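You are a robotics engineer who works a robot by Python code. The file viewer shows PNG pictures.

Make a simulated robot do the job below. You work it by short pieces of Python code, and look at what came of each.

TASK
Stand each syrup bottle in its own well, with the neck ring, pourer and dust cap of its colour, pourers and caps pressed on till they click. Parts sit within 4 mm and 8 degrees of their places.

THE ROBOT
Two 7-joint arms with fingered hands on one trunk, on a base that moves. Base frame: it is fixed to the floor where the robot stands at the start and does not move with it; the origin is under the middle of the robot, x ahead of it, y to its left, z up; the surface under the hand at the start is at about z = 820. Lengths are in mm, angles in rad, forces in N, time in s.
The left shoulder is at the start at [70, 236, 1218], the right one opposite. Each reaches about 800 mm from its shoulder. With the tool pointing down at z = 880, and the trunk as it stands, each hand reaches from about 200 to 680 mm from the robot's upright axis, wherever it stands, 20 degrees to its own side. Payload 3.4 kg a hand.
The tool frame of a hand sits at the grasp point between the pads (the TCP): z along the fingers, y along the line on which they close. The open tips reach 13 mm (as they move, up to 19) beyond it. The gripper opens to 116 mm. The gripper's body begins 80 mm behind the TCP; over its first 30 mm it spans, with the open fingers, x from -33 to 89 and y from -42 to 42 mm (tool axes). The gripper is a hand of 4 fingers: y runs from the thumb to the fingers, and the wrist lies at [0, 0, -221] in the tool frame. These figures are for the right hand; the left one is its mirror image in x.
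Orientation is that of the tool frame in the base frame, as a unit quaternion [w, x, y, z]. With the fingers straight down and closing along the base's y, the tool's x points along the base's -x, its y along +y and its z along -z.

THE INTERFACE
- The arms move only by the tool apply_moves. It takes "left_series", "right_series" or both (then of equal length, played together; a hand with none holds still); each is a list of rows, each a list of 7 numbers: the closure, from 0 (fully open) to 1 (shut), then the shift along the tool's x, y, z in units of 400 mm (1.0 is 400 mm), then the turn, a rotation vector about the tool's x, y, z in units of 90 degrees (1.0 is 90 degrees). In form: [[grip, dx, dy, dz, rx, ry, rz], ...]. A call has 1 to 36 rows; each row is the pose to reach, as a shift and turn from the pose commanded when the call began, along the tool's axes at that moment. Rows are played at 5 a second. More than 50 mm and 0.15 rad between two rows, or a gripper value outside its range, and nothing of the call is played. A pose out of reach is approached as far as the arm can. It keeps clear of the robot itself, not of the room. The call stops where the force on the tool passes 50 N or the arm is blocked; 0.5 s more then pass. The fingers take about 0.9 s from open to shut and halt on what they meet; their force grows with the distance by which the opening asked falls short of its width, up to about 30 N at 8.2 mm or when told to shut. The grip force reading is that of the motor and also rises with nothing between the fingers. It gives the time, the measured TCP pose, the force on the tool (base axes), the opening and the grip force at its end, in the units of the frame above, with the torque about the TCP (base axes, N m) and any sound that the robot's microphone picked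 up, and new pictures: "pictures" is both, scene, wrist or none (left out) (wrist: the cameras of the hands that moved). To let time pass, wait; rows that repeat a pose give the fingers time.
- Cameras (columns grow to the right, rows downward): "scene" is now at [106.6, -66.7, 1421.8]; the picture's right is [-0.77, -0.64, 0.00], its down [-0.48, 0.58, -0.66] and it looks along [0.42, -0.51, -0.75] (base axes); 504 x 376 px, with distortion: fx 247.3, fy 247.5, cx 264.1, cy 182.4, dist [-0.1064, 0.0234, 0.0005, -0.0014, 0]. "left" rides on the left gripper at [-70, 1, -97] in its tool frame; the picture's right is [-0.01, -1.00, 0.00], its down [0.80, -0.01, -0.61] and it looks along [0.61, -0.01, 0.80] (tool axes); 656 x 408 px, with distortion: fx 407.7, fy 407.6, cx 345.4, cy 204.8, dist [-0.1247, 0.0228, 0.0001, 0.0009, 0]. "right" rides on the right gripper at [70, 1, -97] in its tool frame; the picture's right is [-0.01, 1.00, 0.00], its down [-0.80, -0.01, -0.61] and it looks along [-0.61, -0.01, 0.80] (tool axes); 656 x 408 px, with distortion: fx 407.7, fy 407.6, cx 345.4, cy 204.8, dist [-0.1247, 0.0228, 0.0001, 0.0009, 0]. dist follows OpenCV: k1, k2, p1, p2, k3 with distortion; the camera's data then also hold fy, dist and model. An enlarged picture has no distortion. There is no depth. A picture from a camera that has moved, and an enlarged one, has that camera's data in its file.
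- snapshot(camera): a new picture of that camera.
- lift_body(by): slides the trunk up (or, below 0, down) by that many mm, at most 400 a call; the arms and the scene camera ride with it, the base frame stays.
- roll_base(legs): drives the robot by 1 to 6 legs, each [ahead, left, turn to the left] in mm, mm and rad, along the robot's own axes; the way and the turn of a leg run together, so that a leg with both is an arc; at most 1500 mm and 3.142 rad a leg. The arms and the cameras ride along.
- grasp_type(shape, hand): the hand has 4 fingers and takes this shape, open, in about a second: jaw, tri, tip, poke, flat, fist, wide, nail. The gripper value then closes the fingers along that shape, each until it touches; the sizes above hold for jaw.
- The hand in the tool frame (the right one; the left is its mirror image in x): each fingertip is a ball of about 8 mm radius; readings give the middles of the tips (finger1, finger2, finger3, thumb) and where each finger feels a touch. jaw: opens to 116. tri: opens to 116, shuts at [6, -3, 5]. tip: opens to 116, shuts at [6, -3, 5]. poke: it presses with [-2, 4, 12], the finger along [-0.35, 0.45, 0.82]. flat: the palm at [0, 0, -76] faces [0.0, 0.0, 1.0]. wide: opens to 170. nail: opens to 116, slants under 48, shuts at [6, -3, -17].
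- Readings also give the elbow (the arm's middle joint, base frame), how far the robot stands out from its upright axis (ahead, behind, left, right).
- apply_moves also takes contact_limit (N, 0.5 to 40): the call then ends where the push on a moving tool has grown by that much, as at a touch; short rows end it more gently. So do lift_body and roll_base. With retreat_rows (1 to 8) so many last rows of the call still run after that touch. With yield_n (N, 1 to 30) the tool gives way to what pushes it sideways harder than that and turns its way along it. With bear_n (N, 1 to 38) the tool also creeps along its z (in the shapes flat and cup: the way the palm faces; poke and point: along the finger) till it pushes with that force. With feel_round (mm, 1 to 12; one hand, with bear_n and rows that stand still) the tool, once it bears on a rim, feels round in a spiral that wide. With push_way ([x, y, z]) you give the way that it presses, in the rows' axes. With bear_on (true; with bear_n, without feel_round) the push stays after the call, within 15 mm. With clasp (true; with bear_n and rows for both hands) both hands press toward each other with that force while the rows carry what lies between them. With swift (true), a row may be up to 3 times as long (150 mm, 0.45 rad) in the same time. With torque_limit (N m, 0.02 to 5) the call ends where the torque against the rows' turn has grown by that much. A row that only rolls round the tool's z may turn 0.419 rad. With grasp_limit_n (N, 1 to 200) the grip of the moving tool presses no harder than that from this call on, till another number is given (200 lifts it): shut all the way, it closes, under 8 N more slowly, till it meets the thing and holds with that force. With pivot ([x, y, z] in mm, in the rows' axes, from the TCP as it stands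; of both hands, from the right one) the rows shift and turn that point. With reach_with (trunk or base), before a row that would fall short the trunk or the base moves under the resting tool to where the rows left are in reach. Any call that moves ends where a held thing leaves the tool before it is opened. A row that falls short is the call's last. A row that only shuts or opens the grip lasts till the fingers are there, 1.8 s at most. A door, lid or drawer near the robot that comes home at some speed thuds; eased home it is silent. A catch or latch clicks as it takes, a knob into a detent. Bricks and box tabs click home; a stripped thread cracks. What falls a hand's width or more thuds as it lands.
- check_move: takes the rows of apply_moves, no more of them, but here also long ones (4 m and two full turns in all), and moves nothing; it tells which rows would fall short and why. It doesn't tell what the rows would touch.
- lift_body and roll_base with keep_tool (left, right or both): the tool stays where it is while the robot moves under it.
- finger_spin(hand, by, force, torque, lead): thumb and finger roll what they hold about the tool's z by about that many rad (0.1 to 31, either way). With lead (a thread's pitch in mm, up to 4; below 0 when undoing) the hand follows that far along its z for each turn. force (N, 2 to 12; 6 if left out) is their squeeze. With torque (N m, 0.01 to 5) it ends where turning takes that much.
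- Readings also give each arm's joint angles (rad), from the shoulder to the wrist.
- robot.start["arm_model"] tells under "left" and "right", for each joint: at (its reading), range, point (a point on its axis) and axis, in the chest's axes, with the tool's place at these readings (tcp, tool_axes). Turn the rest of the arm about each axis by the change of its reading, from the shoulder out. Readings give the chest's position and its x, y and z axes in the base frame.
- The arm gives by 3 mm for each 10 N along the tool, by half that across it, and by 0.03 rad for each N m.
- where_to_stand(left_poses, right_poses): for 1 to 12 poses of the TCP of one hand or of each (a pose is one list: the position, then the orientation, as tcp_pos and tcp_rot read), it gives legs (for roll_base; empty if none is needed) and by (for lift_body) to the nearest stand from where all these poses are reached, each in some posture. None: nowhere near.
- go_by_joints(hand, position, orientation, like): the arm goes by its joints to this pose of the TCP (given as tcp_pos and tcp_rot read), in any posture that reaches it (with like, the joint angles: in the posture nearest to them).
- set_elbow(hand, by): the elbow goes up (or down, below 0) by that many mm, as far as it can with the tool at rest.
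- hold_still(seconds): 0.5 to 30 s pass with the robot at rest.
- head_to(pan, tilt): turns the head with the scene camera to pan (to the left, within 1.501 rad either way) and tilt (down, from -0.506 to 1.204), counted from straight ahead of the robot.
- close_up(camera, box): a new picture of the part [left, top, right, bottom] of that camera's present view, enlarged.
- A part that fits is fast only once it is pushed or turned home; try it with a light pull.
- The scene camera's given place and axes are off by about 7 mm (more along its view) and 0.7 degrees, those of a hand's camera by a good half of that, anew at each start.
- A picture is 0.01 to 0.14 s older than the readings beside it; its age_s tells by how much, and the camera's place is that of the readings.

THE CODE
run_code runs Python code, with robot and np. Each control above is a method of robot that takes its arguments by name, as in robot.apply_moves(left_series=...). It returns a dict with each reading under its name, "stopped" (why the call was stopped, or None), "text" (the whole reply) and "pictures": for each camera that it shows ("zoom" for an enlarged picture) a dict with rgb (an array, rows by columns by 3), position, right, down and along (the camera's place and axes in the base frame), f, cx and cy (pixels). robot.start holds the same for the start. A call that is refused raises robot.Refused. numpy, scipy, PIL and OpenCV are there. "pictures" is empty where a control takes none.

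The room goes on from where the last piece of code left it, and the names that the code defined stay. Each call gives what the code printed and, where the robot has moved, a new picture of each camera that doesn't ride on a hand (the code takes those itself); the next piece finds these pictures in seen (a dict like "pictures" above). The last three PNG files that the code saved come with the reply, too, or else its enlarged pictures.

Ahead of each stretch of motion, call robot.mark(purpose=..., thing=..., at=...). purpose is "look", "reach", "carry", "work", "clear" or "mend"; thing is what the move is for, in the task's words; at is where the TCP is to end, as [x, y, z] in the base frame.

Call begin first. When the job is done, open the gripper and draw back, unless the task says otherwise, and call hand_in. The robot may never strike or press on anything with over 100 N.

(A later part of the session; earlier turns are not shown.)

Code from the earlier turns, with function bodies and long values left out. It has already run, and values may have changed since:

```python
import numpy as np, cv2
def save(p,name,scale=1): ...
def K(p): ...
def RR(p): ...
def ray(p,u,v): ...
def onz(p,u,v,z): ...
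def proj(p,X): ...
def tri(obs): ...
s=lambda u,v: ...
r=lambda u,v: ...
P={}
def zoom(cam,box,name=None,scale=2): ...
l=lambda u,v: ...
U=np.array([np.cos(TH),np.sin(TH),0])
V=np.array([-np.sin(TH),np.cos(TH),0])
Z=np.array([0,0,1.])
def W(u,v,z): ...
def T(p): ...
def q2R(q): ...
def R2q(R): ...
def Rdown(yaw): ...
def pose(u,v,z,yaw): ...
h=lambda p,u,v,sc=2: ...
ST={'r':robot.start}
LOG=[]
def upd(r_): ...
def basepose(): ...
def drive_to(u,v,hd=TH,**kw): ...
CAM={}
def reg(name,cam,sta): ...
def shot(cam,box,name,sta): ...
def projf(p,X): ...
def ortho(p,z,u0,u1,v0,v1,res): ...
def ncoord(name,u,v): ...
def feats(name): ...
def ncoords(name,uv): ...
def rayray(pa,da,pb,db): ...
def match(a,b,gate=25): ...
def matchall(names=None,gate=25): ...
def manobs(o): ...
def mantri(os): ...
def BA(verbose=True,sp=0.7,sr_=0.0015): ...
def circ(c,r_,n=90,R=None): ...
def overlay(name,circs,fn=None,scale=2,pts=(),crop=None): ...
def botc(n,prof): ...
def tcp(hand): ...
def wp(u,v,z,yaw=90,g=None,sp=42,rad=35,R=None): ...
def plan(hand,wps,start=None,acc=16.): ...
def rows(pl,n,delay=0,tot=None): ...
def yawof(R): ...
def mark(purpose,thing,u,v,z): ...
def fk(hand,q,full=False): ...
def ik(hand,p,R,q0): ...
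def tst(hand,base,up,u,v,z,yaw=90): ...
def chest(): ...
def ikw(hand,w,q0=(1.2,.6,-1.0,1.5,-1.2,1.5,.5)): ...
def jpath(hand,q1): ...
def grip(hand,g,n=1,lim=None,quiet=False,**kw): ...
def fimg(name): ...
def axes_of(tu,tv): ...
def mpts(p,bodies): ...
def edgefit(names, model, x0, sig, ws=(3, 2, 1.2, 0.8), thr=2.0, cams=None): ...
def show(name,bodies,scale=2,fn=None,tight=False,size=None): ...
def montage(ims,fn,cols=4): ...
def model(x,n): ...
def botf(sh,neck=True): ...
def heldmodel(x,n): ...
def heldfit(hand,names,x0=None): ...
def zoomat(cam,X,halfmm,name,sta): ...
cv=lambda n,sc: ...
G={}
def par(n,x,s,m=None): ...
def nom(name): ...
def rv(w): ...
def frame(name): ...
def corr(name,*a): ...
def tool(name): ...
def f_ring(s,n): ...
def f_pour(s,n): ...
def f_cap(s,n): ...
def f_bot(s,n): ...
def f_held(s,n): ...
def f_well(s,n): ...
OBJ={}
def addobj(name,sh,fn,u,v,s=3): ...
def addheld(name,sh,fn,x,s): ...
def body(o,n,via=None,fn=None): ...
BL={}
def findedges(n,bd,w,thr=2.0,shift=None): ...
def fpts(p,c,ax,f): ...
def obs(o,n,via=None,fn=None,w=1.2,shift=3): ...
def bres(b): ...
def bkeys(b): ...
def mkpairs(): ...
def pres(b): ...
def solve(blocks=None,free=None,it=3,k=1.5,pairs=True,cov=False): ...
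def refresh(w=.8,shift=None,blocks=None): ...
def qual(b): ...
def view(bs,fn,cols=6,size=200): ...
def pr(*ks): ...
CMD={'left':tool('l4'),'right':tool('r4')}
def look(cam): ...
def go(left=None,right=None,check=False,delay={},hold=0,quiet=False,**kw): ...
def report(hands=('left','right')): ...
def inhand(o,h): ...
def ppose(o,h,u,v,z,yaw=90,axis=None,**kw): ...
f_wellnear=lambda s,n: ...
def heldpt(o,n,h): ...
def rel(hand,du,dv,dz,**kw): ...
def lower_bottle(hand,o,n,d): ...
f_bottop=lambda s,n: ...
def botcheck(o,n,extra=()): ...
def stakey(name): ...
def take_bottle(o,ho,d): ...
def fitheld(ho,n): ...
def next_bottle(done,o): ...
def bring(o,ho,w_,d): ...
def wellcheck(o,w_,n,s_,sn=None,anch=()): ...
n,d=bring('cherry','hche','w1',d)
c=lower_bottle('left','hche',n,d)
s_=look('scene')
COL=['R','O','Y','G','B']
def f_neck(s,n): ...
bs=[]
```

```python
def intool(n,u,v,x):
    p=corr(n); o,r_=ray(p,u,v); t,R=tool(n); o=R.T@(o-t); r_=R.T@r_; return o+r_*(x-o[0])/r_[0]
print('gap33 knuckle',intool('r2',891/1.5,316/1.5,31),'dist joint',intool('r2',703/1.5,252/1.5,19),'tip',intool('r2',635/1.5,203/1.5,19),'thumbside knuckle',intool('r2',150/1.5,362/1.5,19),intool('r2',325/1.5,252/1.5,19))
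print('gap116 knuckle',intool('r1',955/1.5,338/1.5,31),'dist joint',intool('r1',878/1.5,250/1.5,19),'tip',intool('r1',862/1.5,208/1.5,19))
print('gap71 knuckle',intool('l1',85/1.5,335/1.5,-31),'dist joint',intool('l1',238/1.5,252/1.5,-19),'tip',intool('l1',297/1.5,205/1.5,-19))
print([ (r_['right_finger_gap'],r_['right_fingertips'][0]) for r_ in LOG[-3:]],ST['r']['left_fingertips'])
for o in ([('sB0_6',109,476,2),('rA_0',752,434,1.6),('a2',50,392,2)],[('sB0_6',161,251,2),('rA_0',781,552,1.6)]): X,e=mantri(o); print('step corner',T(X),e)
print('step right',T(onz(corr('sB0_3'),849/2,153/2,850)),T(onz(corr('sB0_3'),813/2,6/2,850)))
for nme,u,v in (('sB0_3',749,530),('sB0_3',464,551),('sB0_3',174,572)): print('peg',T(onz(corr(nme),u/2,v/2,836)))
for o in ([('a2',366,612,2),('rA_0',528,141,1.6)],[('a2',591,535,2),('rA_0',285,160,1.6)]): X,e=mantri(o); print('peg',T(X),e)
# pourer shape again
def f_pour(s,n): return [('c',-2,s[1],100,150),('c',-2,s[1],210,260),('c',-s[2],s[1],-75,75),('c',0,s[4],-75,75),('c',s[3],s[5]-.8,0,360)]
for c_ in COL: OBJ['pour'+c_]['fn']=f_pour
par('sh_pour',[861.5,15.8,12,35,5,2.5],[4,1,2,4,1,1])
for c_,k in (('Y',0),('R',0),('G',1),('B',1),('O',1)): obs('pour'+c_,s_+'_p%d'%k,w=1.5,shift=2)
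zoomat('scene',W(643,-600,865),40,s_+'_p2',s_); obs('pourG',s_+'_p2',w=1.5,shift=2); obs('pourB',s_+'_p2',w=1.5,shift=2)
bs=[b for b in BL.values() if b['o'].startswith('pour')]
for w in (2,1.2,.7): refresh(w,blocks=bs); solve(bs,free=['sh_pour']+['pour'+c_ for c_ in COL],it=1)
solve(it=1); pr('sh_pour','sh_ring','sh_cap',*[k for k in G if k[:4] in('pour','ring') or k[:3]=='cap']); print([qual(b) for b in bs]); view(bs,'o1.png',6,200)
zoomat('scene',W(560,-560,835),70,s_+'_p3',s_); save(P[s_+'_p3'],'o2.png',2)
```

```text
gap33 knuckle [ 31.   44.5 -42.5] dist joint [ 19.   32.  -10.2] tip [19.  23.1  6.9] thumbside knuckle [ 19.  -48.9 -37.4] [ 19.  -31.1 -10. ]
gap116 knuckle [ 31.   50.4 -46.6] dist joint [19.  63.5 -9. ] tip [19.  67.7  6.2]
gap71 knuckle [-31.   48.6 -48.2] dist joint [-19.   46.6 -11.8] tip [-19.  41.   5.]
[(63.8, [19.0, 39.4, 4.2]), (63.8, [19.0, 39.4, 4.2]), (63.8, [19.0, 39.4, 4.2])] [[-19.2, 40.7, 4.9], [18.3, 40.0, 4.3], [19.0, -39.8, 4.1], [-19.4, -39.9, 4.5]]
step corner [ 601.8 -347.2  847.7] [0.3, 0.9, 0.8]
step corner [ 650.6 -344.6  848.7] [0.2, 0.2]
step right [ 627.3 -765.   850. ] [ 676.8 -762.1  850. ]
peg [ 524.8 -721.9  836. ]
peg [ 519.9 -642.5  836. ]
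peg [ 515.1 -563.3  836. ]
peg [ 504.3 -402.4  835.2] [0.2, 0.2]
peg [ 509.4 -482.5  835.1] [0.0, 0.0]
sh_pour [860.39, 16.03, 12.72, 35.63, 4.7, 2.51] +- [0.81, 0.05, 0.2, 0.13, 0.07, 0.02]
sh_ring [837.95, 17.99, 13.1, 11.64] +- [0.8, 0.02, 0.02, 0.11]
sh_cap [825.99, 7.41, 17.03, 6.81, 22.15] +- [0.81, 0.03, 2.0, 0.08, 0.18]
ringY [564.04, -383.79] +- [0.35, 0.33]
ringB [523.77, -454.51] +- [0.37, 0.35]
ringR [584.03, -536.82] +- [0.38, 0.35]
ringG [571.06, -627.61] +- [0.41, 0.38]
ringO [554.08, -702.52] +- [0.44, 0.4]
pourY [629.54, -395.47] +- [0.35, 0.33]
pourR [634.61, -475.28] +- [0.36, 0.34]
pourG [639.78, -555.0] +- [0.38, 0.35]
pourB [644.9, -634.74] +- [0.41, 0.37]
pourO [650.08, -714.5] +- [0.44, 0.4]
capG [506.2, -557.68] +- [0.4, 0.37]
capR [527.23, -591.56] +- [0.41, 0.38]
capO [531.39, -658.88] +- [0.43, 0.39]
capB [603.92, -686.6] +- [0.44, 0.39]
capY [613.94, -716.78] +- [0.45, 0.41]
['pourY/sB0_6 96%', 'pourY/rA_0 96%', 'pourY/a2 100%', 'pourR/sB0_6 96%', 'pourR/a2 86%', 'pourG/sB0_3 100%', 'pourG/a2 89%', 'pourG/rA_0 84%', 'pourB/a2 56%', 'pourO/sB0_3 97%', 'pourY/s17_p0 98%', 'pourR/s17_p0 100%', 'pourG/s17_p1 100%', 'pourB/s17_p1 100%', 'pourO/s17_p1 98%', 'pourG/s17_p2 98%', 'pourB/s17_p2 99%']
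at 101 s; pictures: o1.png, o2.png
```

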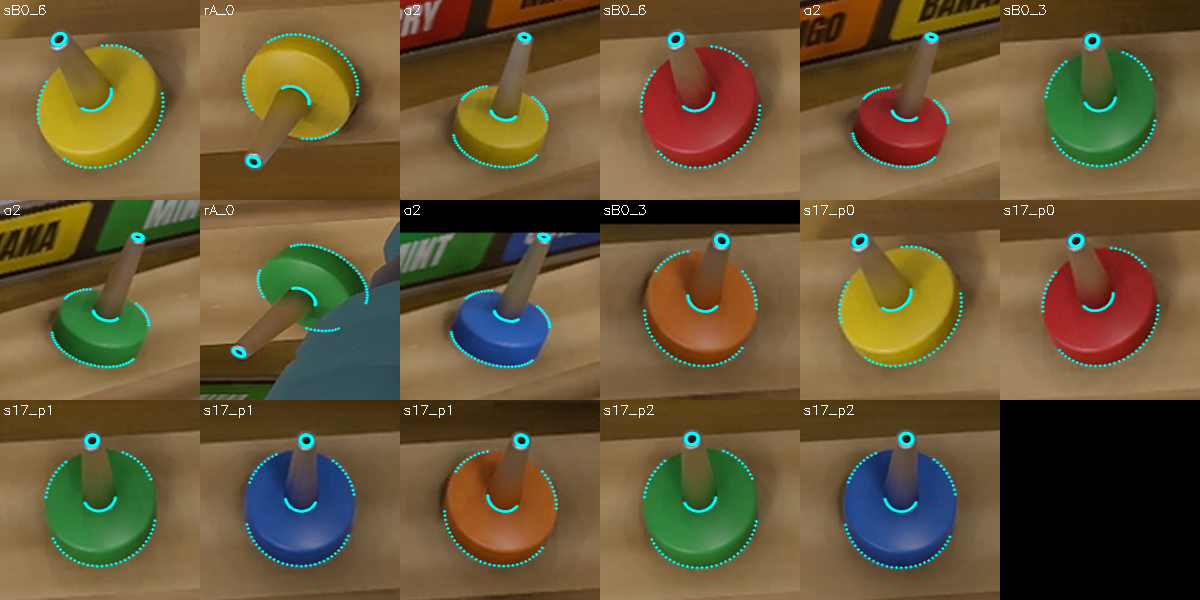

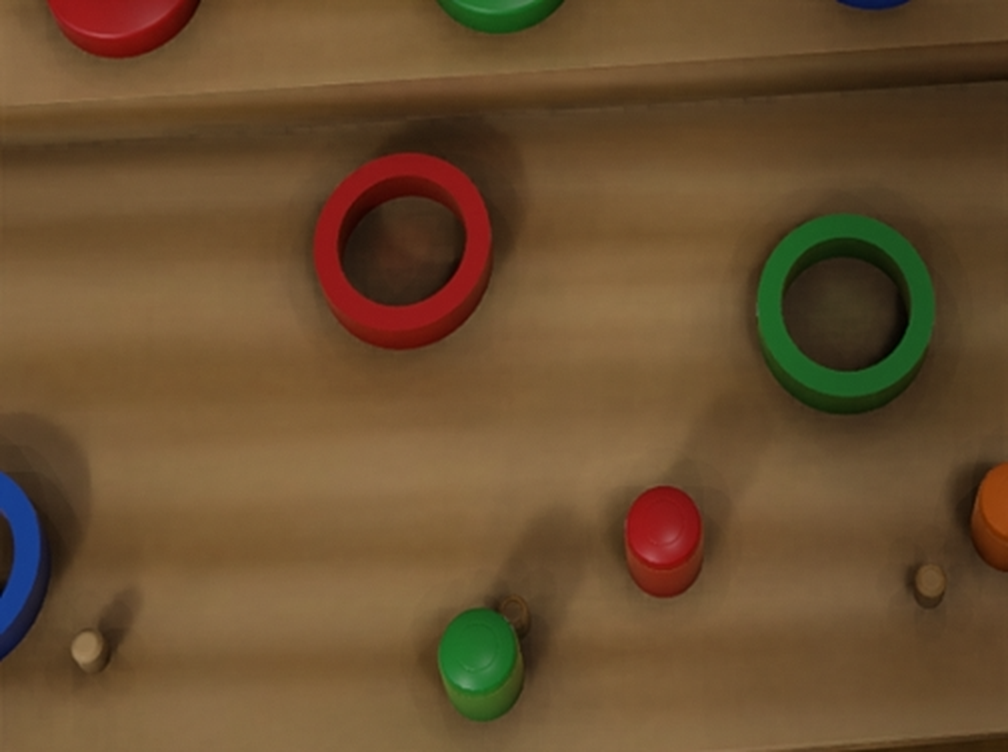

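```python
PEGS=[(504.3,-402.4),(509.4,-482.5),(514.7,-562.6),(519.9,-642.3),(524.8,-721.9)]
GONE=set()
def obst(X,skip):
    # least distance from points (u,v,z) to things on the board
    out={}
    def cyl(c,r_,top):
        dr=np.hypot(X[:,0]-c[0],X[:,1]-c[1])-r_; dz=X[:,2]-top
        return np.where((dr>0)&(dz>0),np.hypot(dr,dz),np.maximum(dr,dz))
    for c_ in COL:
        for k,r_,top in (('ring',18,838),('cap',7.4,849),('pour',16,859),('pour',4,896)):
            if k+c_ not in GONE and k+c_!=skip: out[k+c_+str(top)]=cyl(G[k+c_]['x'],r_,top)
        out['bot'+c_]=np.minimum(cyl(G['neck'+c_]['x'],26,940),cyl(G['neck'+c_]['x'],18,995))
    for i,pg in enumerate(PEGS): out['peg%d'%i]=cyl(pg,3,835.5)
    e=np.array([.998,.0625]); a=(X[:,:2]-[601.8,-347.2])@e; dr=np.maximum(-a,a-49); dz=X[:,2]-848
    if not skip.startswith('pour'): out['step']=np.where((dr>0)&(dz>0),np.hypot(dr,dz),np.maximum(dr,dz))
    return out
def jawpts(y):
    ch=np.array([[y,4.3,8.5],[y+np.interp(y,[24,41,66],[8,5.6,-4]),-10,9.5],[np.interp(y,[24,41,66],[46,48.6,50]),-42,12.5],[33,-80,11]]); t=np.linspace(0,3,19); c=np.stack([np.interp(t,range(4),ch[:,k]) for k in range(3)],1)
    S=[[sx*19,sy*a,b_,r_] for a,b_,r_ in c for sx in(1,-1) for sy in(1,-1)]+[[72,0,-100,24]]
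    return np.array(S)
def clearance(S,o,z,yaw,off=(0,0)):
    R=Rdown(np.radians(yaw)); X=W(*G[o]['x'],z)+(S[:,:3]-[off[0],off[1],0])@R.T; X=np.c_[X@U,X@V,X[:,2]]
    d={k:(v-S[:,3]).min() for k,v in obst(X,o).items()}; k=min(d,key=d.get); return d[k],k
for c_ in COL:
    print(c_,[(yw,)+(lambda a:(round(float(a[0]),1),a[1]))(min(clearance(jawpts(y),'ring'+c_,839.6,yw) for y in (15,22,28))) for yw in range(49,215,15)])
mark('reach','red neck ring',*G['ringR']['x'],840)
r_=upd(robot.roll_base(legs=[[0,135,0]])); report()
nl=look('left'); nr=look('right'); s_=look('scene'); CMD['left']=tool(nl); CMD['right']=tool(nr); print(T(P[s_]['position']))
save(P[nr],'o1.png',1.5)
```

```text
R [(49, -14.5, 'step'), (64, -15.1, 'step'), (79, -14.5, 'step'), (94, -12.3, 'step'), (109, -14.5, 'step'), (124, -15.1, 'step'), (139, -14.5, 'step'), (154, -12.3, 'step'), (169, -6.7, 'step'), (184, 1.0, 'step'), (199, -7.2, 'step'), (214, -12.3, 'step')]
O [(49, -6.5, 'capO849'), (64, -5.8, 'capO849'), (79, -5.2, 'peg4'), (94, -8.4, 'peg4'), (109, -0.1, 'peg4'), (124, -1.5, 'capB849'), (139, -4.5, 'capB849'), (154, -8.7, 'peg4'), (169, -4.9, 'peg4'), (184, -7.1, 'capO849'), (199, 0.7, 'capO849'), (214, 1.9, 'capO849')]
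Y [(49, -7.4, 'step'), (64, -8.5, 'step'), (79, -7.7, 'step'), (94, -4.8, 'step'), (109, -7.7, 'step'), (124, -8.5, 'step'), (139, -7.3, 'step'), (154, -3.3, 'step'), (169, 3.3, 'step'), (184, 11.3, 'step'), (199, 2.8, 'step'), (214, -3.6, 'step')]
G [(49, 0.3, 'step'), (64, -1.3, 'step'), (79, -0.4, 'capR849'), (94, -5.5, 'capO849'), (109, -4.4, 'capO849'), (124, -1.3, 'step'), (139, 0.1, 'capO849'), (154, -6.4, 'capO849'), (169, -2.6, 'capO849'), (184, 5.6, 'capR849'), (199, -0.1, 'capR849'), (214, 1.6, 'capR849')]
B [(49, 2.3, 'peg1'), (64, 7.5, 'peg1'), (79, 1.3, 'peg1'), (94, -3.5, 'peg1'), (109, -8.6, 'peg1'), (124, -7.6, 'peg1'), (139, 0.2, 'peg1'), (154, 7.0, 'peg1'), (169, -1.1, 'peg1'), (184, -8.6, 'peg1'), (199, -7.8, 'peg1'), (214, -2.9, 'peg1')]
t 102.9 stopped: None
  left [ 619.6 -136.1 1048.7] yaw 89.9 tilt [ 0.1 -0.2] F [-0.  -0.5 -0.3] gap 63.4 gf 0.0 j [1.58, 1.46, -1.4, 2.15, -1.47, 1.71, 0.7]
  right [ 557.  -713.6 1039.2] yaw 89.9 tilt [0.1 0.1] F [0.6 0.2 0.5] gap 63.8 gf 0.1 j [1.96, 1.37, -1.78, 2.45, -1.4, 1.62, 1.08]
[ 375.6 -468.8 1420.8]
at 103 s; pictures: scene, o1.png
```

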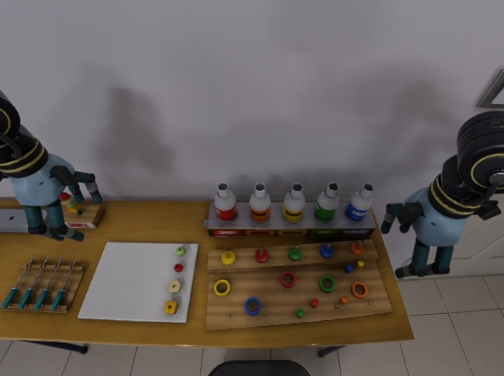

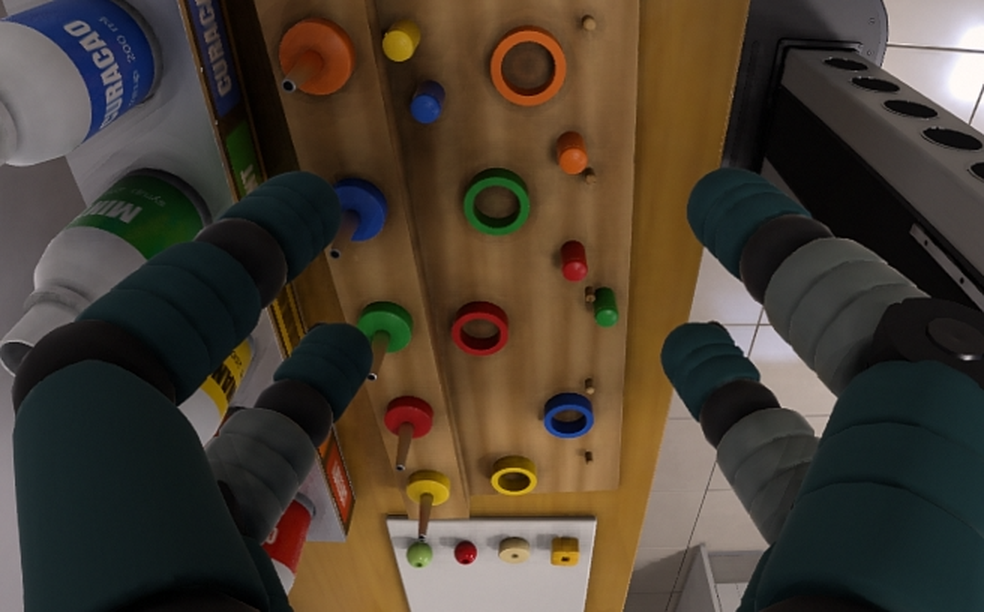

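```python
shot('right',[170,0,440,168],nr+'_0',nr); shot('right',[200,160,470,350],nr+'_1',nr)
for k,bx in enumerate(([200,235,310,318],[285,228,395,320])): shot('scene',bx,s_+'_p%d'%k,s_)
for i,v in enumerate((-428,-556,-684)): zoomat('scene',W(744,v,930),75,s_+'_%d'%i,s_)
new=[(o,nr+'_0') for o in 'ringO ringG capY capB capO pourO'.split()]+[(o,nr+'_1') for o in 'ringR ringB ringY capR capG pourR pourY'.split()]+[(o,s_+'_p0') for o in 'ringY ringB ringR pourY pourR'.split()]+[(o,s_+'_p1') for o in 'ringG ringO capR capO capB capY pourB pourO'.split()]+[('neck'+c_,s_+'_%d'%i) for c_,i in (('R',0),('O',0),('Y',1),('G',2),('B',2))]
for o,n in new: obs(o,n,w=1,shift=3)
bs=[BL[k] for k in new]; solve(it=1); refresh(.7,blocks=bs); solve(it=1); print([qual(b) for b in bs]); pr('cam_right','cam_scene','st_'+nr,'st_'+s_,'sh_neck','sh_ring','sh_pour','sh_cap',*['neck'+c_ for c_ in COL]); view(bs[:24],'o1.png',6,200)
for c_ in COL:
    L_=[(round(float(a[0]),1),yw,a[1]) for yw in range(40,236,3) for a in [min(clearance(jawpts(y),'ring'+c_,839.6,yw) for y in (15,20,25))]]
    print(c_,sorted(L_,reverse=True)[:8])
```

```text
['ringO/r8_0 98%', 'ringG/r8_0 98%', 'capY/r8_0 97%', 'capB/r8_0 98%', 'capO/r8_0 93%', 'pourO/r8_0 79%', 'ringR/r8_1 99%', 'ringB/r8_1 99%', 'ringY/r8_1 99%', 'capR/r8_1 89%', 'capG/r8_1 84%', 'pourR/r8_1 90%', 'pourY/r8_1 51%', 'ringY/s18_p0 97%', 'ringB/s18_p0 95%', 'ringR/s18_p0 98%', 'pourY/s18_p0 99%', 'pourR/s18_p0 98%', 'ringG/s18_p1 98%', 'ringO/s18_p1 98%', 'capR/s18_p1 91%', 'capO/s18_p1 89%', 'capB/s18_p1 100%', 'capY/s18_p1 96%', 'pourB/s18_p1 98%', 'pourO/s18_p1 97%', 'neckR/s18_0 97%', 'neckO/s18_0 95%', 'neckY/s18_1 95%', 'neckG/s18_2 100%', 'neckB/s18_2 95%']
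cam_right [0.53, -3.05, -0.85, -3.29, 0.4, -5.22] +- [0.39, 0.6, 0.72, 0.88, 0.95, 0.93]
cam_scene [0.56, -0.98, 8.4, -4.43, 19.55, -2.58] +- [0.46, 0.67, 0.73, 0.64, 0.59, 0.63]
st_r8 [1.29, 0.44, 0.39, -0.75, 2.11, 0.64] +- [0.45, 0.45, 0.46, 0.95, 0.96, 0.83]
st_s18 [0.04, 0.23, 0.08, 0.11, -0.01, 0.32] +- [0.34, 0.31, 0.27, 0.53, 0.57, 0.46]
sh_neck [979.89, 12.5, 10.89, 21.27, 16.44, 26.12, -107.38, -58.04] +- [0.81, 0.04, 0.03, 0.28, 0.17, 0.07, 0.16, 0.14]
sh_ring [838.03, 17.98, 13.11, 11.71] +- [0.79, 0.02, 0.02, 0.09]
sh_pour [860.46, 16.05, 12.74, 35.62, 4.72, 2.52] +- [0.79, 0.04, 0.15, 0.11, 0.05, 0.02]
sh_cap [826.08, 7.43, 17.03, 6.88, 21.96] +- [0.79, 0.02, 2.0, 0.06, 0.15]
neckR [745.69, -385.3] +- [0.39, 0.33]
neckO [744.11, -470.94] +- [0.4, 0.33]
neckY [743.38, -556.19] +- [0.42, 0.34]
neckG [745.81, -641.43] +- [0.44, 0.36]
neckB [744.01, -726.24] +- [0.47, 0.39]
R [(1.1, 184, 'step'), (-0.1, 181, 'step'), (-0.5, 187, 'step'), (-1.7, 178, 'step'), (-2.1, 190, 'step'), (-3.2, 175, 'step'), (-3.7, 193, 'step'), (-4.7, 172, 'step')]
O [(6.9, 208, 'capO849'), (5.7, 205, 'capO849'), (5.0, 211, 'capO849'), (4.4, 115, 'peg4'), (3.8, 202, 'capO849'), (3.2, 214, 'capO849'), (3.0, 118, 'capB849'), (2.8, 112, 'peg4')]
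Y [(11.4, 184, 'step'), (10.2, 181, 'step'), (9.7, 187, 'step'), (8.6, 178, 'step'), (8.1, 190, 'step'), (7.0, 175, 'step'), (6.6, 193, 'step'), (5.5, 172, 'step')]
G [(5.9, 184, 'capO849'), (4.8, 187, 'capR849'), (4.7, 217, 'capR849'), (4.4, 181, 'capO849'), (4.1, 220, 'step'), (4.1, 40, 'step'), (3.6, 190, 'capR849'), (3.5, 214, 'capR849')]
B [(7.5, 154, 'peg1'), (7.4, 64, 'peg1'), (7.1, 151, 'peg1'), (7.1, 61, 'peg1'), (6.2, 67, 'peg1'), (6.0, 157, 'peg1'), (5.9, 58, 'peg1'), (5.6, 148, 'peg1')]
at 103 s; pictures: o1.png
```

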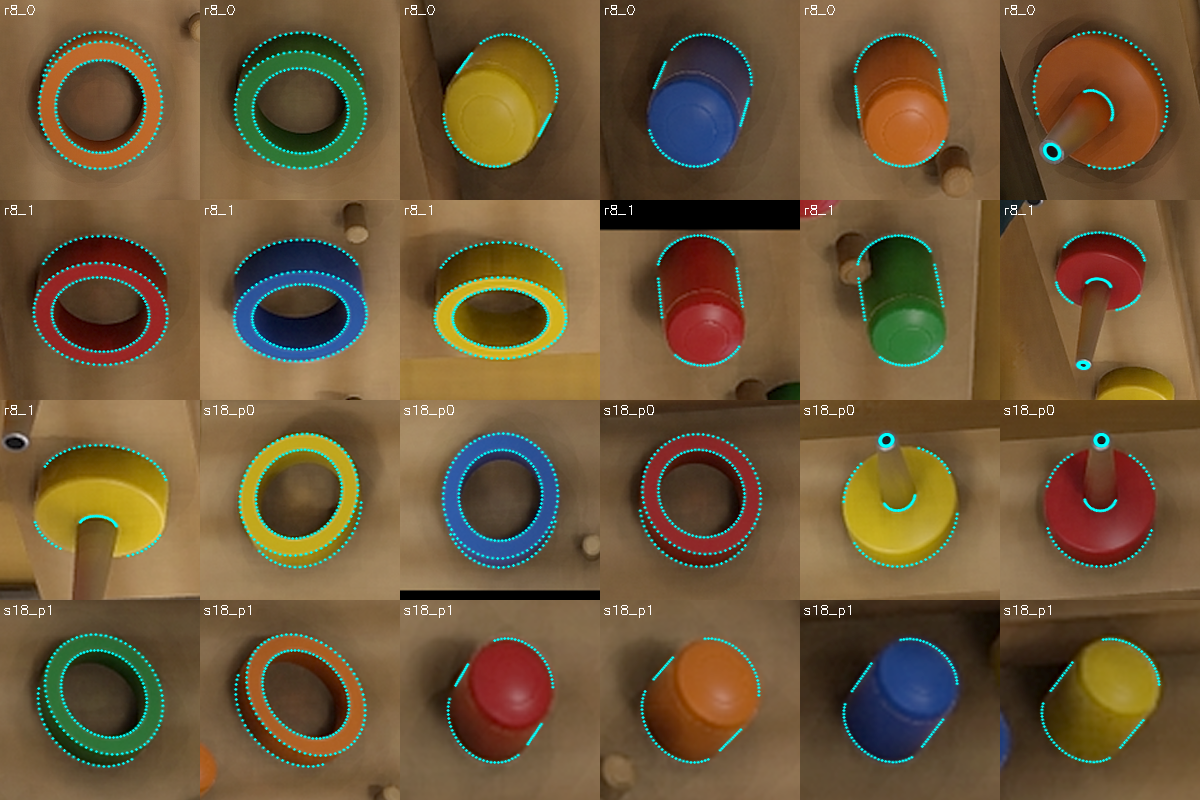

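```python
gy=lambda y:1-(2*(y-8))/116.
CMD['right']=tool(nr)
x=G['ringY']['x']
path=[wp(x[0],x[1],915,184,gy(26),rad=25),wp(x[0],x[1],868,184,sp=22)]
r_=go(right=path,check=True)
def partcheck(o,n,half=38,fn=None,others=()):
    d_=OBJ[o]; zoomat('right',body(o,n)[0],half,n+'_0',n); obs(o,n+'_0',fn=fn,w=1,shift=3); bs=[BL[(o,n+'_0')]]
    for e in others: obs(e,n,w=1,shift=3); bs.append(BL[(e,n)])
    solve(it=1); refresh(.6,blocks=bs); solve(it=1); print([qual(b) for b in bs]); pr('st_'+n)
    t,R=tool(n); d=T(t)[:2]-G[o]['x']; print('tool',T(t),'minus part',np.round(d,2),'tool-cmd',T(t-CMD['right'][0]),'tilt',np.degrees(T(R[:,2])[:2])); return d,T(t)[2],bs
if 'every row' in r_['text']:
    mark('reach','yellow neck ring',*x,840)
    go(right=path); print(ST['r']['right_fingertips']); n=look('right'); d,z,bs=partcheck('ringY',n); view(bs,'o1.png',3,400); save(P[n],'o2.png',1.5)
```

```text
17 rows; every row is in reach
t 107.7 stopped: None
  right [ 561.4 -385.1  867.9] yaw -176.0 tilt [ 0.1 -0.1] F [-0.7  0.9 -0.7] gap 35.8 gf 0.1 j [1.51, -0.02, -1.91, 1.71, -1.68, 1.24, 0.11]
[[18.5, 25.7, 3.5], [-19.0, 26.7, 5.0], [-17.9, -25.8, 5.3], [18.5, -25.7, 5.2]]
['ringY/r9_0 98%']
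st_r9 [0.12, -0.32, -0.18, -0.15, -0.1, 0.03] +- [0.49, 0.5, 0.5, 1.47, 1.46, 1.49]
tool [ 561.8 -384.9  867.8] minus part [-2.1 -1.1] tool-cmd [-2.2 -1.1 -0.2] tilt [ 0.1 -0. ]
at 108 s; pictures: scene, o1.png, o2.png
```

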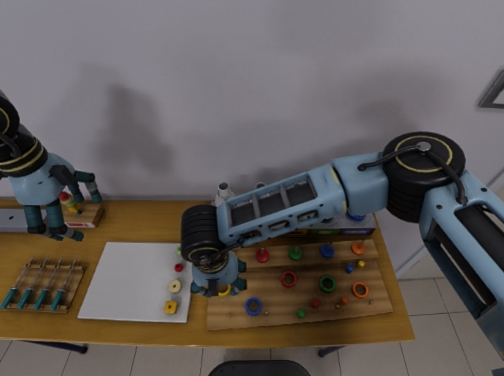

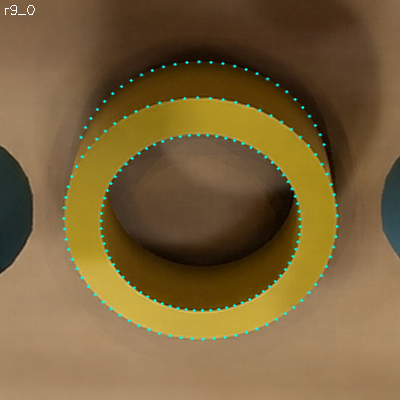

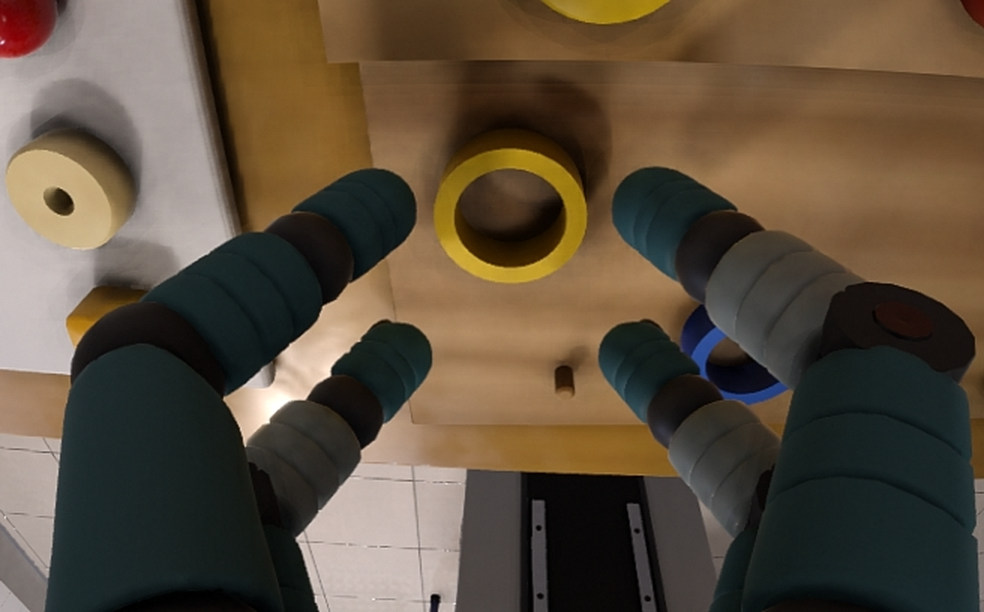

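```python
def descend_grip(d,z,zt,lim):
    r_=go(right=[rel('right',-d[0],-d[1],-(z-zt)*.4,sp=5,rad=0),rel('right',-d[0],-d[1],zt-z,sp=5)],contact_limit=3,quiet=True)
    return grip('right',1,lim=lim)
descend_grip(d,z,839.8,8)
n=look('right'); zoomat('right',body('ringY',n)[0],40,n+'_0',n); show(n+'_0',[body('ringY',n)],1.5,'o1.png'); save(P[n],'o2.png',1.5); print(T(tool(n)[0]))
```

```text
t 110.9 stopped: None
  right [ 564.6 -382.9  840.6] yaw -176.0 tilt [ 0.2 -0.2] F [-0.4  0.7  0.3] gap 12.4 gf 7.4 j [1.46, -0.04, -1.96, 1.65, -1.72, 1.2, 0.09]
  > right_mean force: [0.07, 0.11, 0.25]
  > right_touch: [[15.5, 10.9, 4.2], [-13.8, 9.5, 5.2], [-13.9, -9.1, 5.0], [14.0, -9.9, 4.2]]
tips [[19.4, 14.1, 4.3], [-19.0, 14.1, 5.2], [-18.4, -13.6, 5.8], [18.6, -14.2, 3.8]]
[ 564.3 -384.1  840.6]
at 111 s; pictures: scene, o1.png, o2.png
```

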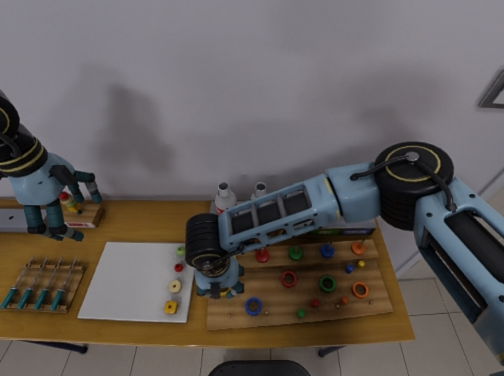

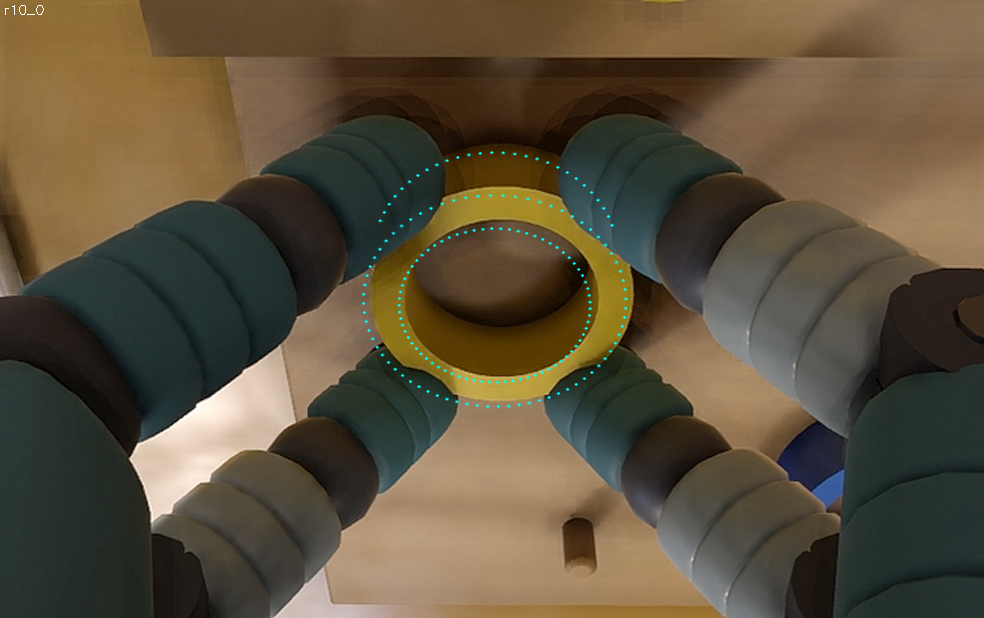

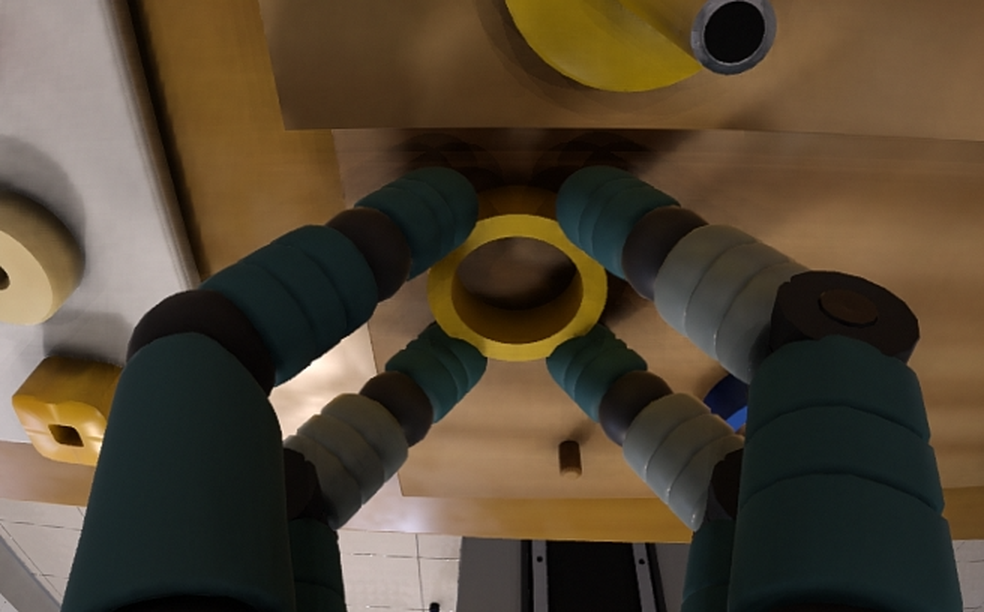

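```python
def f_hring(s,n):
    if CAM[n]=='scene': return [('c',0,s[2],0,360),('c',0,s[1],-20,20),('c',-s[3],s[1],-20,20)]
    return [('c',0,s[2],0,360),('c',0,s[1],-20,20),('c',0,s[1],75,115),('c',0,s[1],165,195),('c',0,s[1],245,285),('c',-s[3],s[1],-20,20),('c',-s[3],s[2],135,225)]
def fitpart(ho,n,half=36,first=True,href=0):
    c,ax,_=body(ho,n); zoomat('right',c+href*ax[2],half,n+'_h',n); obs(ho,n+'_h',w=1,shift=2.5); bs=[BL[(ho,n+'_h')]]
    for w in (.8,.5): solve(bs,free=[ho],it=1); refresh(w,blocks=bs)
    solve(bs,free=[ho],it=1); print(ho,np.round(G[ho]['x'][:3],2).tolist(),'tilt deg',np.degrees(G[ho]['x'][3:]),[qual(b) for b in bs]); return bs
addheld('hrY0','sh_ring',f_hring,[0,0,2.5,0,0],[1,1,2,.03,.03]); bs=fitpart('hrY0',n); view(bs,'o1.png',2,500)
print('wall foot',T(onz(corr('sB0'),360,285,0)),T(onz(corr('sA1'),50,272.5,0)),T(onz(corr('sA1'),125,274,0)))
X,e=mantri([('sB0',928,134,2),('s13',444,67,1)]) if False else (None,None)
print('switch',*[(T(a),b_) for a,b_ in [mantri([('s17',451,85,1),('S0',1160,37,2.5)])]])
print('table back',T(onz(corr('sB0_1'),852/2,95/2,822)),T(onz(corr('l13'),690/1.5,100/1.5,822)))
```

```text
hrY0 [1.04, 0.73, 2.26] tilt deg [-0.3 -0.6] ['hrY0/r10_h 100%']
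wall foot [  829.8 -1182.3    -0. ] [ 821.8 1393.8    0. ] [828.1 916.   -0. ]
switch (array([ 763.8, -927.1, 1239.3]), [6.4, 6.4])
table back [ 820.3 -808.8  822. ] [ 825.2 -168.6  822. ]
at 111 s; pictures: o1.png
```

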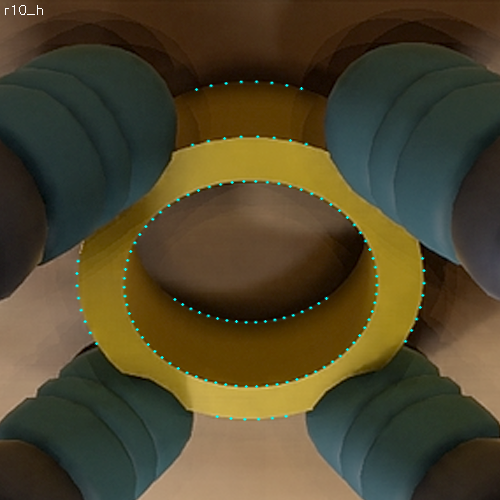

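```python
TOP={c_:980. for c_ in COL}
HANDS={'S':jawpts(15)}
def pathclear(wps,skip,extra=None,tail=12,head=12):
    pl=plan('right',wps,CMD['right']); S=HANDS['S'] if extra is None else np.vstack([HANDS['S'],extra]); best=(99,None,None)
    for i in range(0,len(pl['s']),10):
        p=pl['pos'][i]
        if np.linalg.norm(p-pl['pos'][-1])<tail or np.linalg.norm(p-pl['pos'][0])<head: continue
        R=pl['sl'](pl['s'][i]).as_matrix(); X=p+S[:,:3]@R.T; X=np.c_[X@U,X@V,X[:,2]]; D=obst(X,skip); D['wall']=838-X[:,0]
        for c_ in COL:
            dr=np.hypot(*(X[:,:2]-G['neck'+c_]['x']).T); cy=lambda r_,top:np.where((dr>r_)&(X[:,2]>top),np.hypot(dr-r_,X[:,2]-top),np.maximum(dr-r_,X[:,2]-top))
            D['bot'+c_]=np.minimum.reduce([cy(26,940),cy(18,min(TOP[c_],992)),cy(7.5,TOP[c_])])
        for k,v in D.items():
            m_=(v-S[:,3]).min()
            if m_<best[0]: best=(round(float(m_),1),k,T(p))
    return best
def pyaw(c_): return 90+np.degrees(np.arctan2(G['neck'+c_]['x'][1]+469,368))
RINGS=np.array([[12*np.cos(a),12*np.sin(a),8.5,6] for a in np.arange(0,6.28,.8)])
def carrypath(ho,h,c_,zh,lift=75,over=28):
    t=T(CMD['right'][0]); x=G['neck'+c_]['x']; yw=pyaw(c_); dv=np.clip(t[1]-x[1],-60,60)*.3
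    return [wp(t[0],t[1],t[2]+lift,R=CMD['right'][1],sp=30,rad=35),ppose(ho,h,x[0]-22,x[1]+dv,zh+over,yw,rad=25),ppose(ho,h,x[0],x[1],zh,yw,sp=20)]
path=carrypath('hrY0',-11.7,'Y',986); print(pathclear(path,'ringY',RINGS))
r_=go(right=path,check=True)
if 'every row' in r_['text']:
    mark('carry','yellow neck ring',*G['neckY']['x'],971)
    go(right=path); GONE.add('ringY'); n=look('right'); s_=look('scene')
    addheld('hrY','sh_ring',f_hring,G['hrY0']['x'],[1,1,1,.03,.03]); bs=fitpart('hrY',n)
    shot('right',[210,0,480,168],n+'_0',n); zoomat('scene',W(744,-556,975),40,s_+'_0',s_)
    show(n+'_0',[body('neckY',n)],1.5,'o1.png'); show(n+'_h',[body('neckY',n)],1.5,'o2.png'); show(s_+'_0',[body('neckY',s_),body('hrY',s_,via=n)],2,'o3.png')
```

```text
(10.5, 'step', array([ 566. , -382.8,  855. ]))
21 rows; every row is in reach
t 115.7 stopped: None
  right [ 743.3 -555.4 1001.7] yaw 76.7 tilt [-0.7 -0.5] F [ 0.3  0.2 -0.3] gap 12.4 gf 8.1 j [1.72, 0.46, -1.76, 1.52, -1.42, 1.46, 1.27]
  > right_touch: [[14.6, 10.9, 3.8], [-14.7, 9.6, 5.3], [-15.1, -8.8, 5.4], [14.6, -9.3, 3.9]]
hrY [1.17, 0.45, 1.7] tilt deg [-0.4  0.2] ['hrY/r11_h 99%']
at 116 s; pictures: scene, o1.png, o2.png, o3.png
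```

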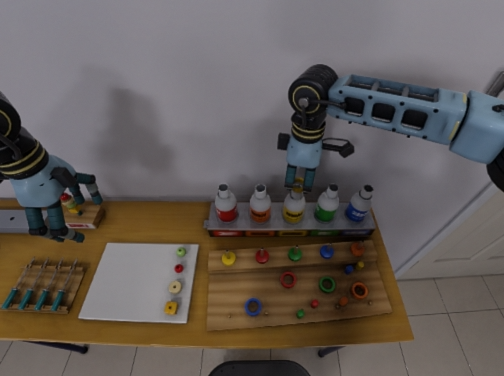

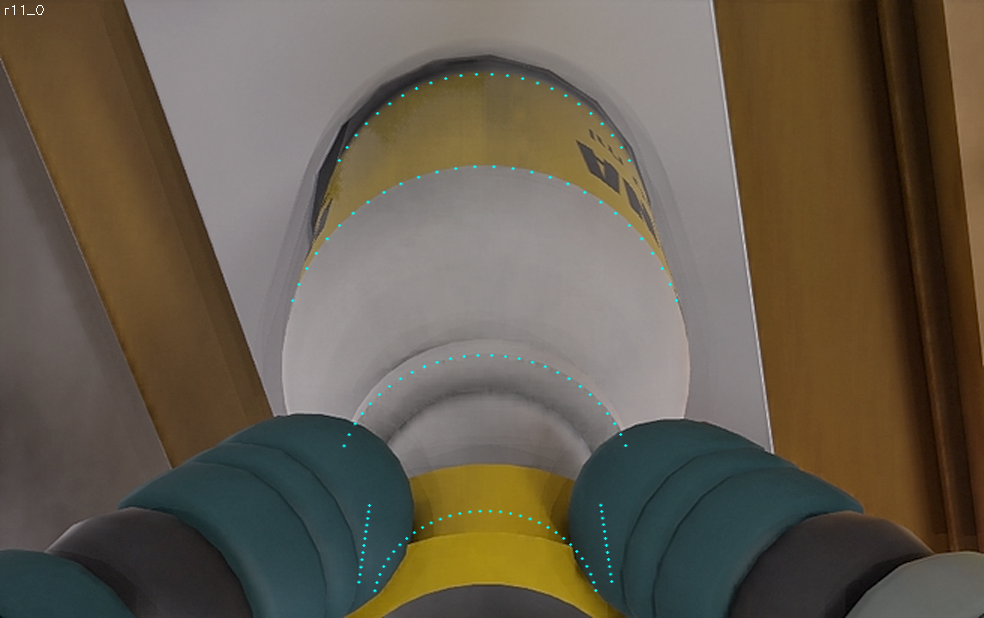

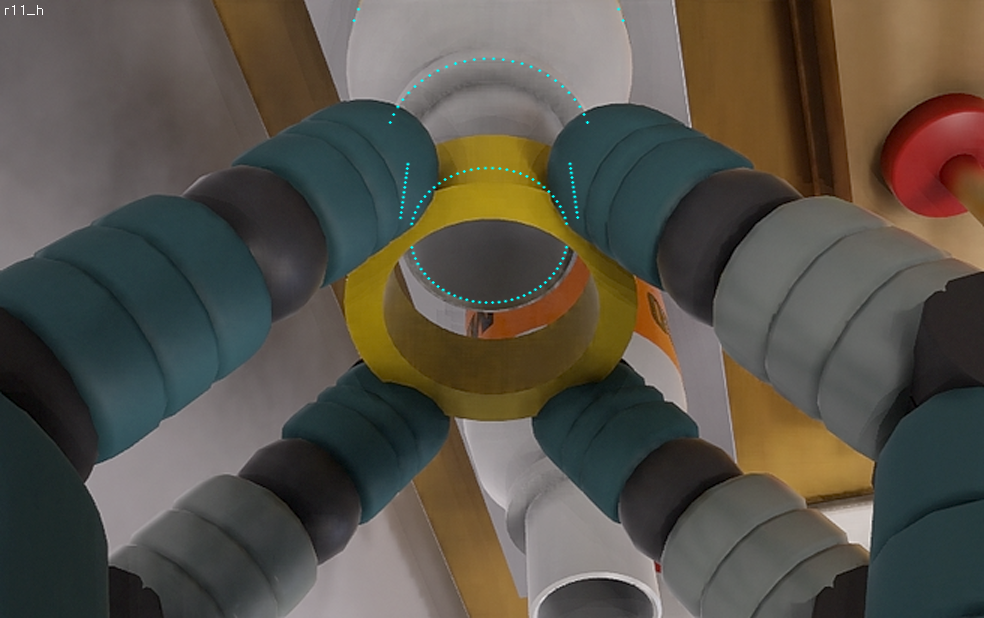

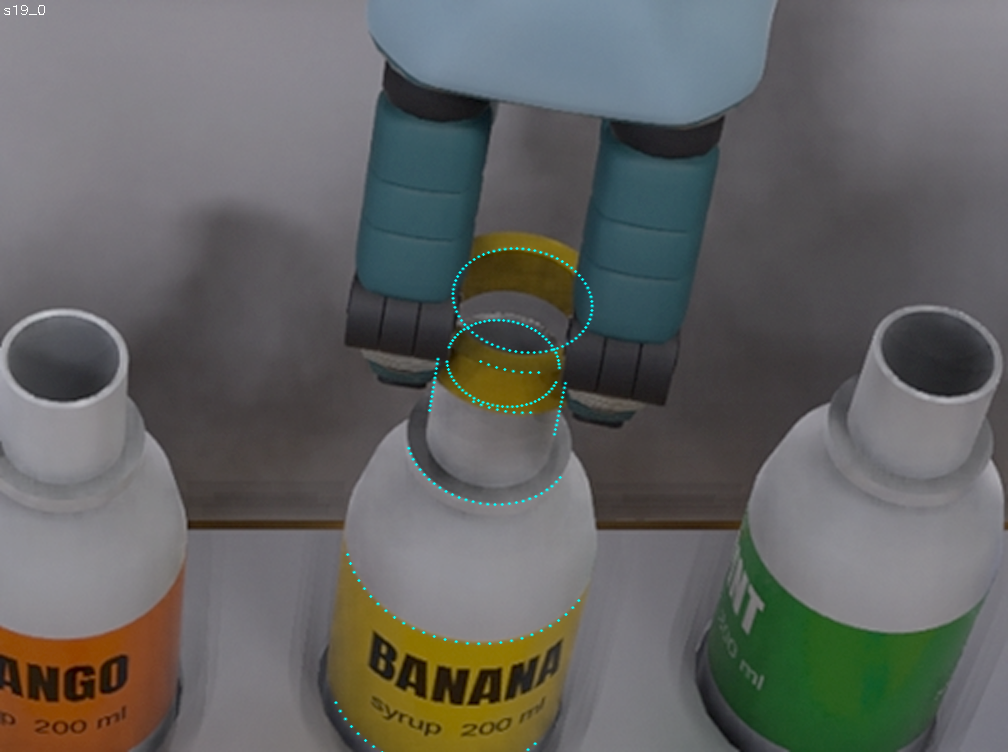

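```python
def f_hring(s,n):
    if CAM[n]=='scene': return [('c',0,s[2],135,225),('c',-s[3],s[2],135,225),('c',0,s[1],150,210),('c',0,s[2],-40,40),('c',0,s[1],-30,30),('c',-s[3],s[1],-30,30)]
    return [('c',0,s[2],0,360),('c',0,s[1],-20,20),('c',0,s[1],75,115),('c',0,s[1],165,195),('c',0,s[1],245,285),('c',-s[3],s[1],-20,20),('c',-s[3],s[2],135,225)]
OBJ['hrY']['fn']=f_hring
f_lab=lambda s,n:[('c',s[7],s[5],-65,65),('c',s[6],s[5],-55,55)]
f_far=lambda s,n:[('c',0,s[2],115,245)]
f_labs=lambda s,n:[('c',s[7],s[5],-70,70),('c',-s[3]-2.5,s[4],-60,60)]
def neckcheck(ho,c_,n,s_,h,far=True,scene_part=True,anch=True):
    nk='neck'+c_; bs=[BL[(ho,n+'_h')]]
    if n+'_0' not in P: shot('right',[210,0,480,168],n+'_0',n)
    if s_+'_0' not in P: zoomat('scene',W(*G[nk]['x'],975),45,s_+'_0',s_)
    obs(nk,n+'_0',fn=f_lab,w=.8,shift=2.5); obs(nk,s_+'_0',fn=f_labs,w=.8,shift=2); bs+=[BL[(nk,n+'_0')],BL[(nk,s_+'_0')]]
    fr=['st_'+n,'st_'+s_,ho]
    solve(bs,free=fr,it=1)
    if far: obs(nk,n+'_h',fn=f_far,w=.5,shift=None); bs.append(BL[(nk,n+'_h')])
    if scene_part: obs(ho,s_+'_0',via=n,w=.7,shift=1.2); bs.append(BL[(ho,s_+'_0')])
    solve(it=1); refresh(.5,blocks=bs); solve(it=1); print([qual(b) for b in bs]); pr('st_'+n,nk)
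    c,a=heldpt(ho,n,h); d=T(c)[:2]-G[nk]['x']; print('part point',T(c),'above neck %.1f'%(c[2]-G['sh_neck']['x'][0]),'minus neck',np.round(d,2).tolist(),'tilt',np.degrees(T(a)[:2]),'tool-cmd',T(tool(n)[0]-CMD['right'][0]))
    return d,c[2]-G['sh_neck']['x'][0],bs
d,hz,bs=neckcheck('hrY','Y',n,s_,-11.7); view(bs,'o1.png',3,400); pr('hrY','cam_right')
```

```text
['hrY/r11_h 99%', 'neckY/r11_0 95%', 'neckY/s19_0 100%', 'neckY/r11_h 92%', 'hrY/s19_0 98%']
st_r11 [0.19, 0.12, -0.74, 0.44, -0.68, -0.01] +- [0.42, 0.41, 0.43, 1.11, 1.14, 1.49]
neckY [743.3, -556.16] +- [0.38, 0.31]
part point [ 742.9 -556.9  986.5] above neck 6.7 minus neck [-0.45, -0.79] tilt [ 0.8 -0.2] tool-cmd [-0.7 -0.8  0.4]
hrY [0.97, 0.4, 2.1, -0.01, 0.0] +- [0.31, 0.3, 0.63, 0.01, 0.0]
cam_right [0.54, -3.18, -0.61, -3.57, 0.33, -5.25] +- [0.33, 0.45, 0.53, 0.82, 0.9, 0.9]
at 116 s; pictures: o1.png
```

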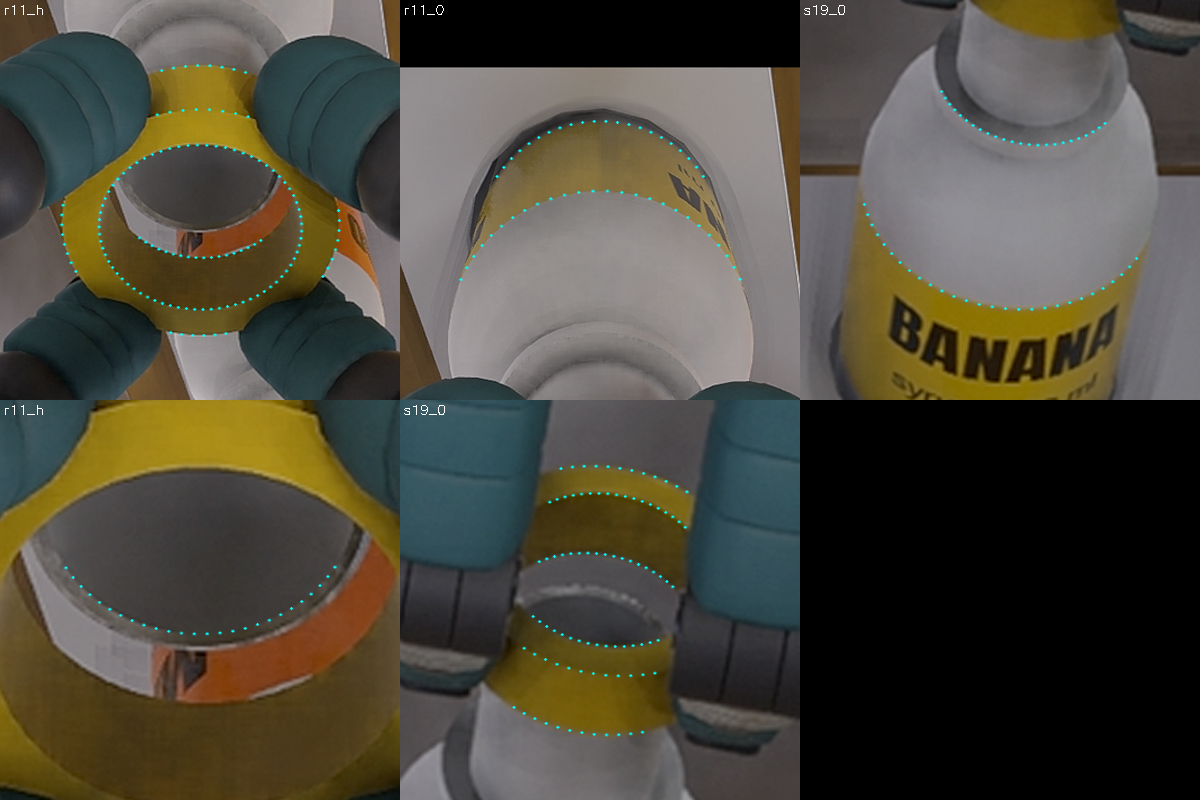

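```python
def fixwp(ho,n,h,d,dz,level=1.,**kw):
    c,a=heldpt(ho,n,h); Rc=rv(np.cross(a,Z)*level); t,_=tool(n); p,R=CMD['right']
    newp=p+(Rc@(t-c)-(t-c))+W(-d[0],-d[1],dz); return wp(*T(newp),R=Rc@R,**kw)
def lower_ring(ho,n,d,hz):
    path=[fixwp(ho,n,-11.7,d,-(hz-3),sp=2,rad=0),fixwp(ho,n,-11.7,d,-(hz+3),sp=1.5,rad=0),fixwp(ho,n,-11.7,d,-(hz+20),sp=4,rad=0),fixwp(ho,n,-11.7,d,-(hz+28),sp=1.5)]
    r_=go(right=path,contact_limit=2.5); n=look('right'); c=T(heldpt(ho,n,-11.7)[0]); print('ring bottom',c,'below neck top %.1f'%(G['sh_neck']['x'][0]-c[2])); return n,G['sh_neck']['x'][0]-c[2]
n,dep=lower_ring('hrY',n,d,hz)
s_=look('scene'); zoomat('scene',W(744,-556,965),40,s_+'_0',s_); zoomat('right',heldpt('hrY',n,0)[0],36,n+'_h',n)
show(n+'_h',[body('hrY',n)],1.5,'o1.png'); show(s_+'_0',[body('neckY',s_,fn=f_labs)],2,'o2.png')
```

```text
t 119.6 stopped: stopped in row 17 (right hand): the force on the tool changed by as much as was asked; the commanded pose now lies on the row's line, as far along as the tool got
  right [ 743.7 -554.8  969.9] yaw 76.7 tilt [ 0.2 -0.5] F [-0.6 -0.1  1.8] gap 12.9 gf 7.7 j [1.68, 0.46, -1.79, 1.52, -1.48, 1.4, 1.28]
  > right_touch: [[15.4, 11.5, 3.7], [-15.7, 9.9, 5.2], [-15.5, -9.3, 3.7], [14.9, -9.5, 4.4]]
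  > stopped in row 17 (right hand): the force on the tool changed by as much as was asked; the commanded pose now lies on the row's line, as far along as the tool got
ring bottom [ 744.6 -555.1  955.7] below neck top 24.1
at 120 s; pictures: scene, o1.png, o2.png
```

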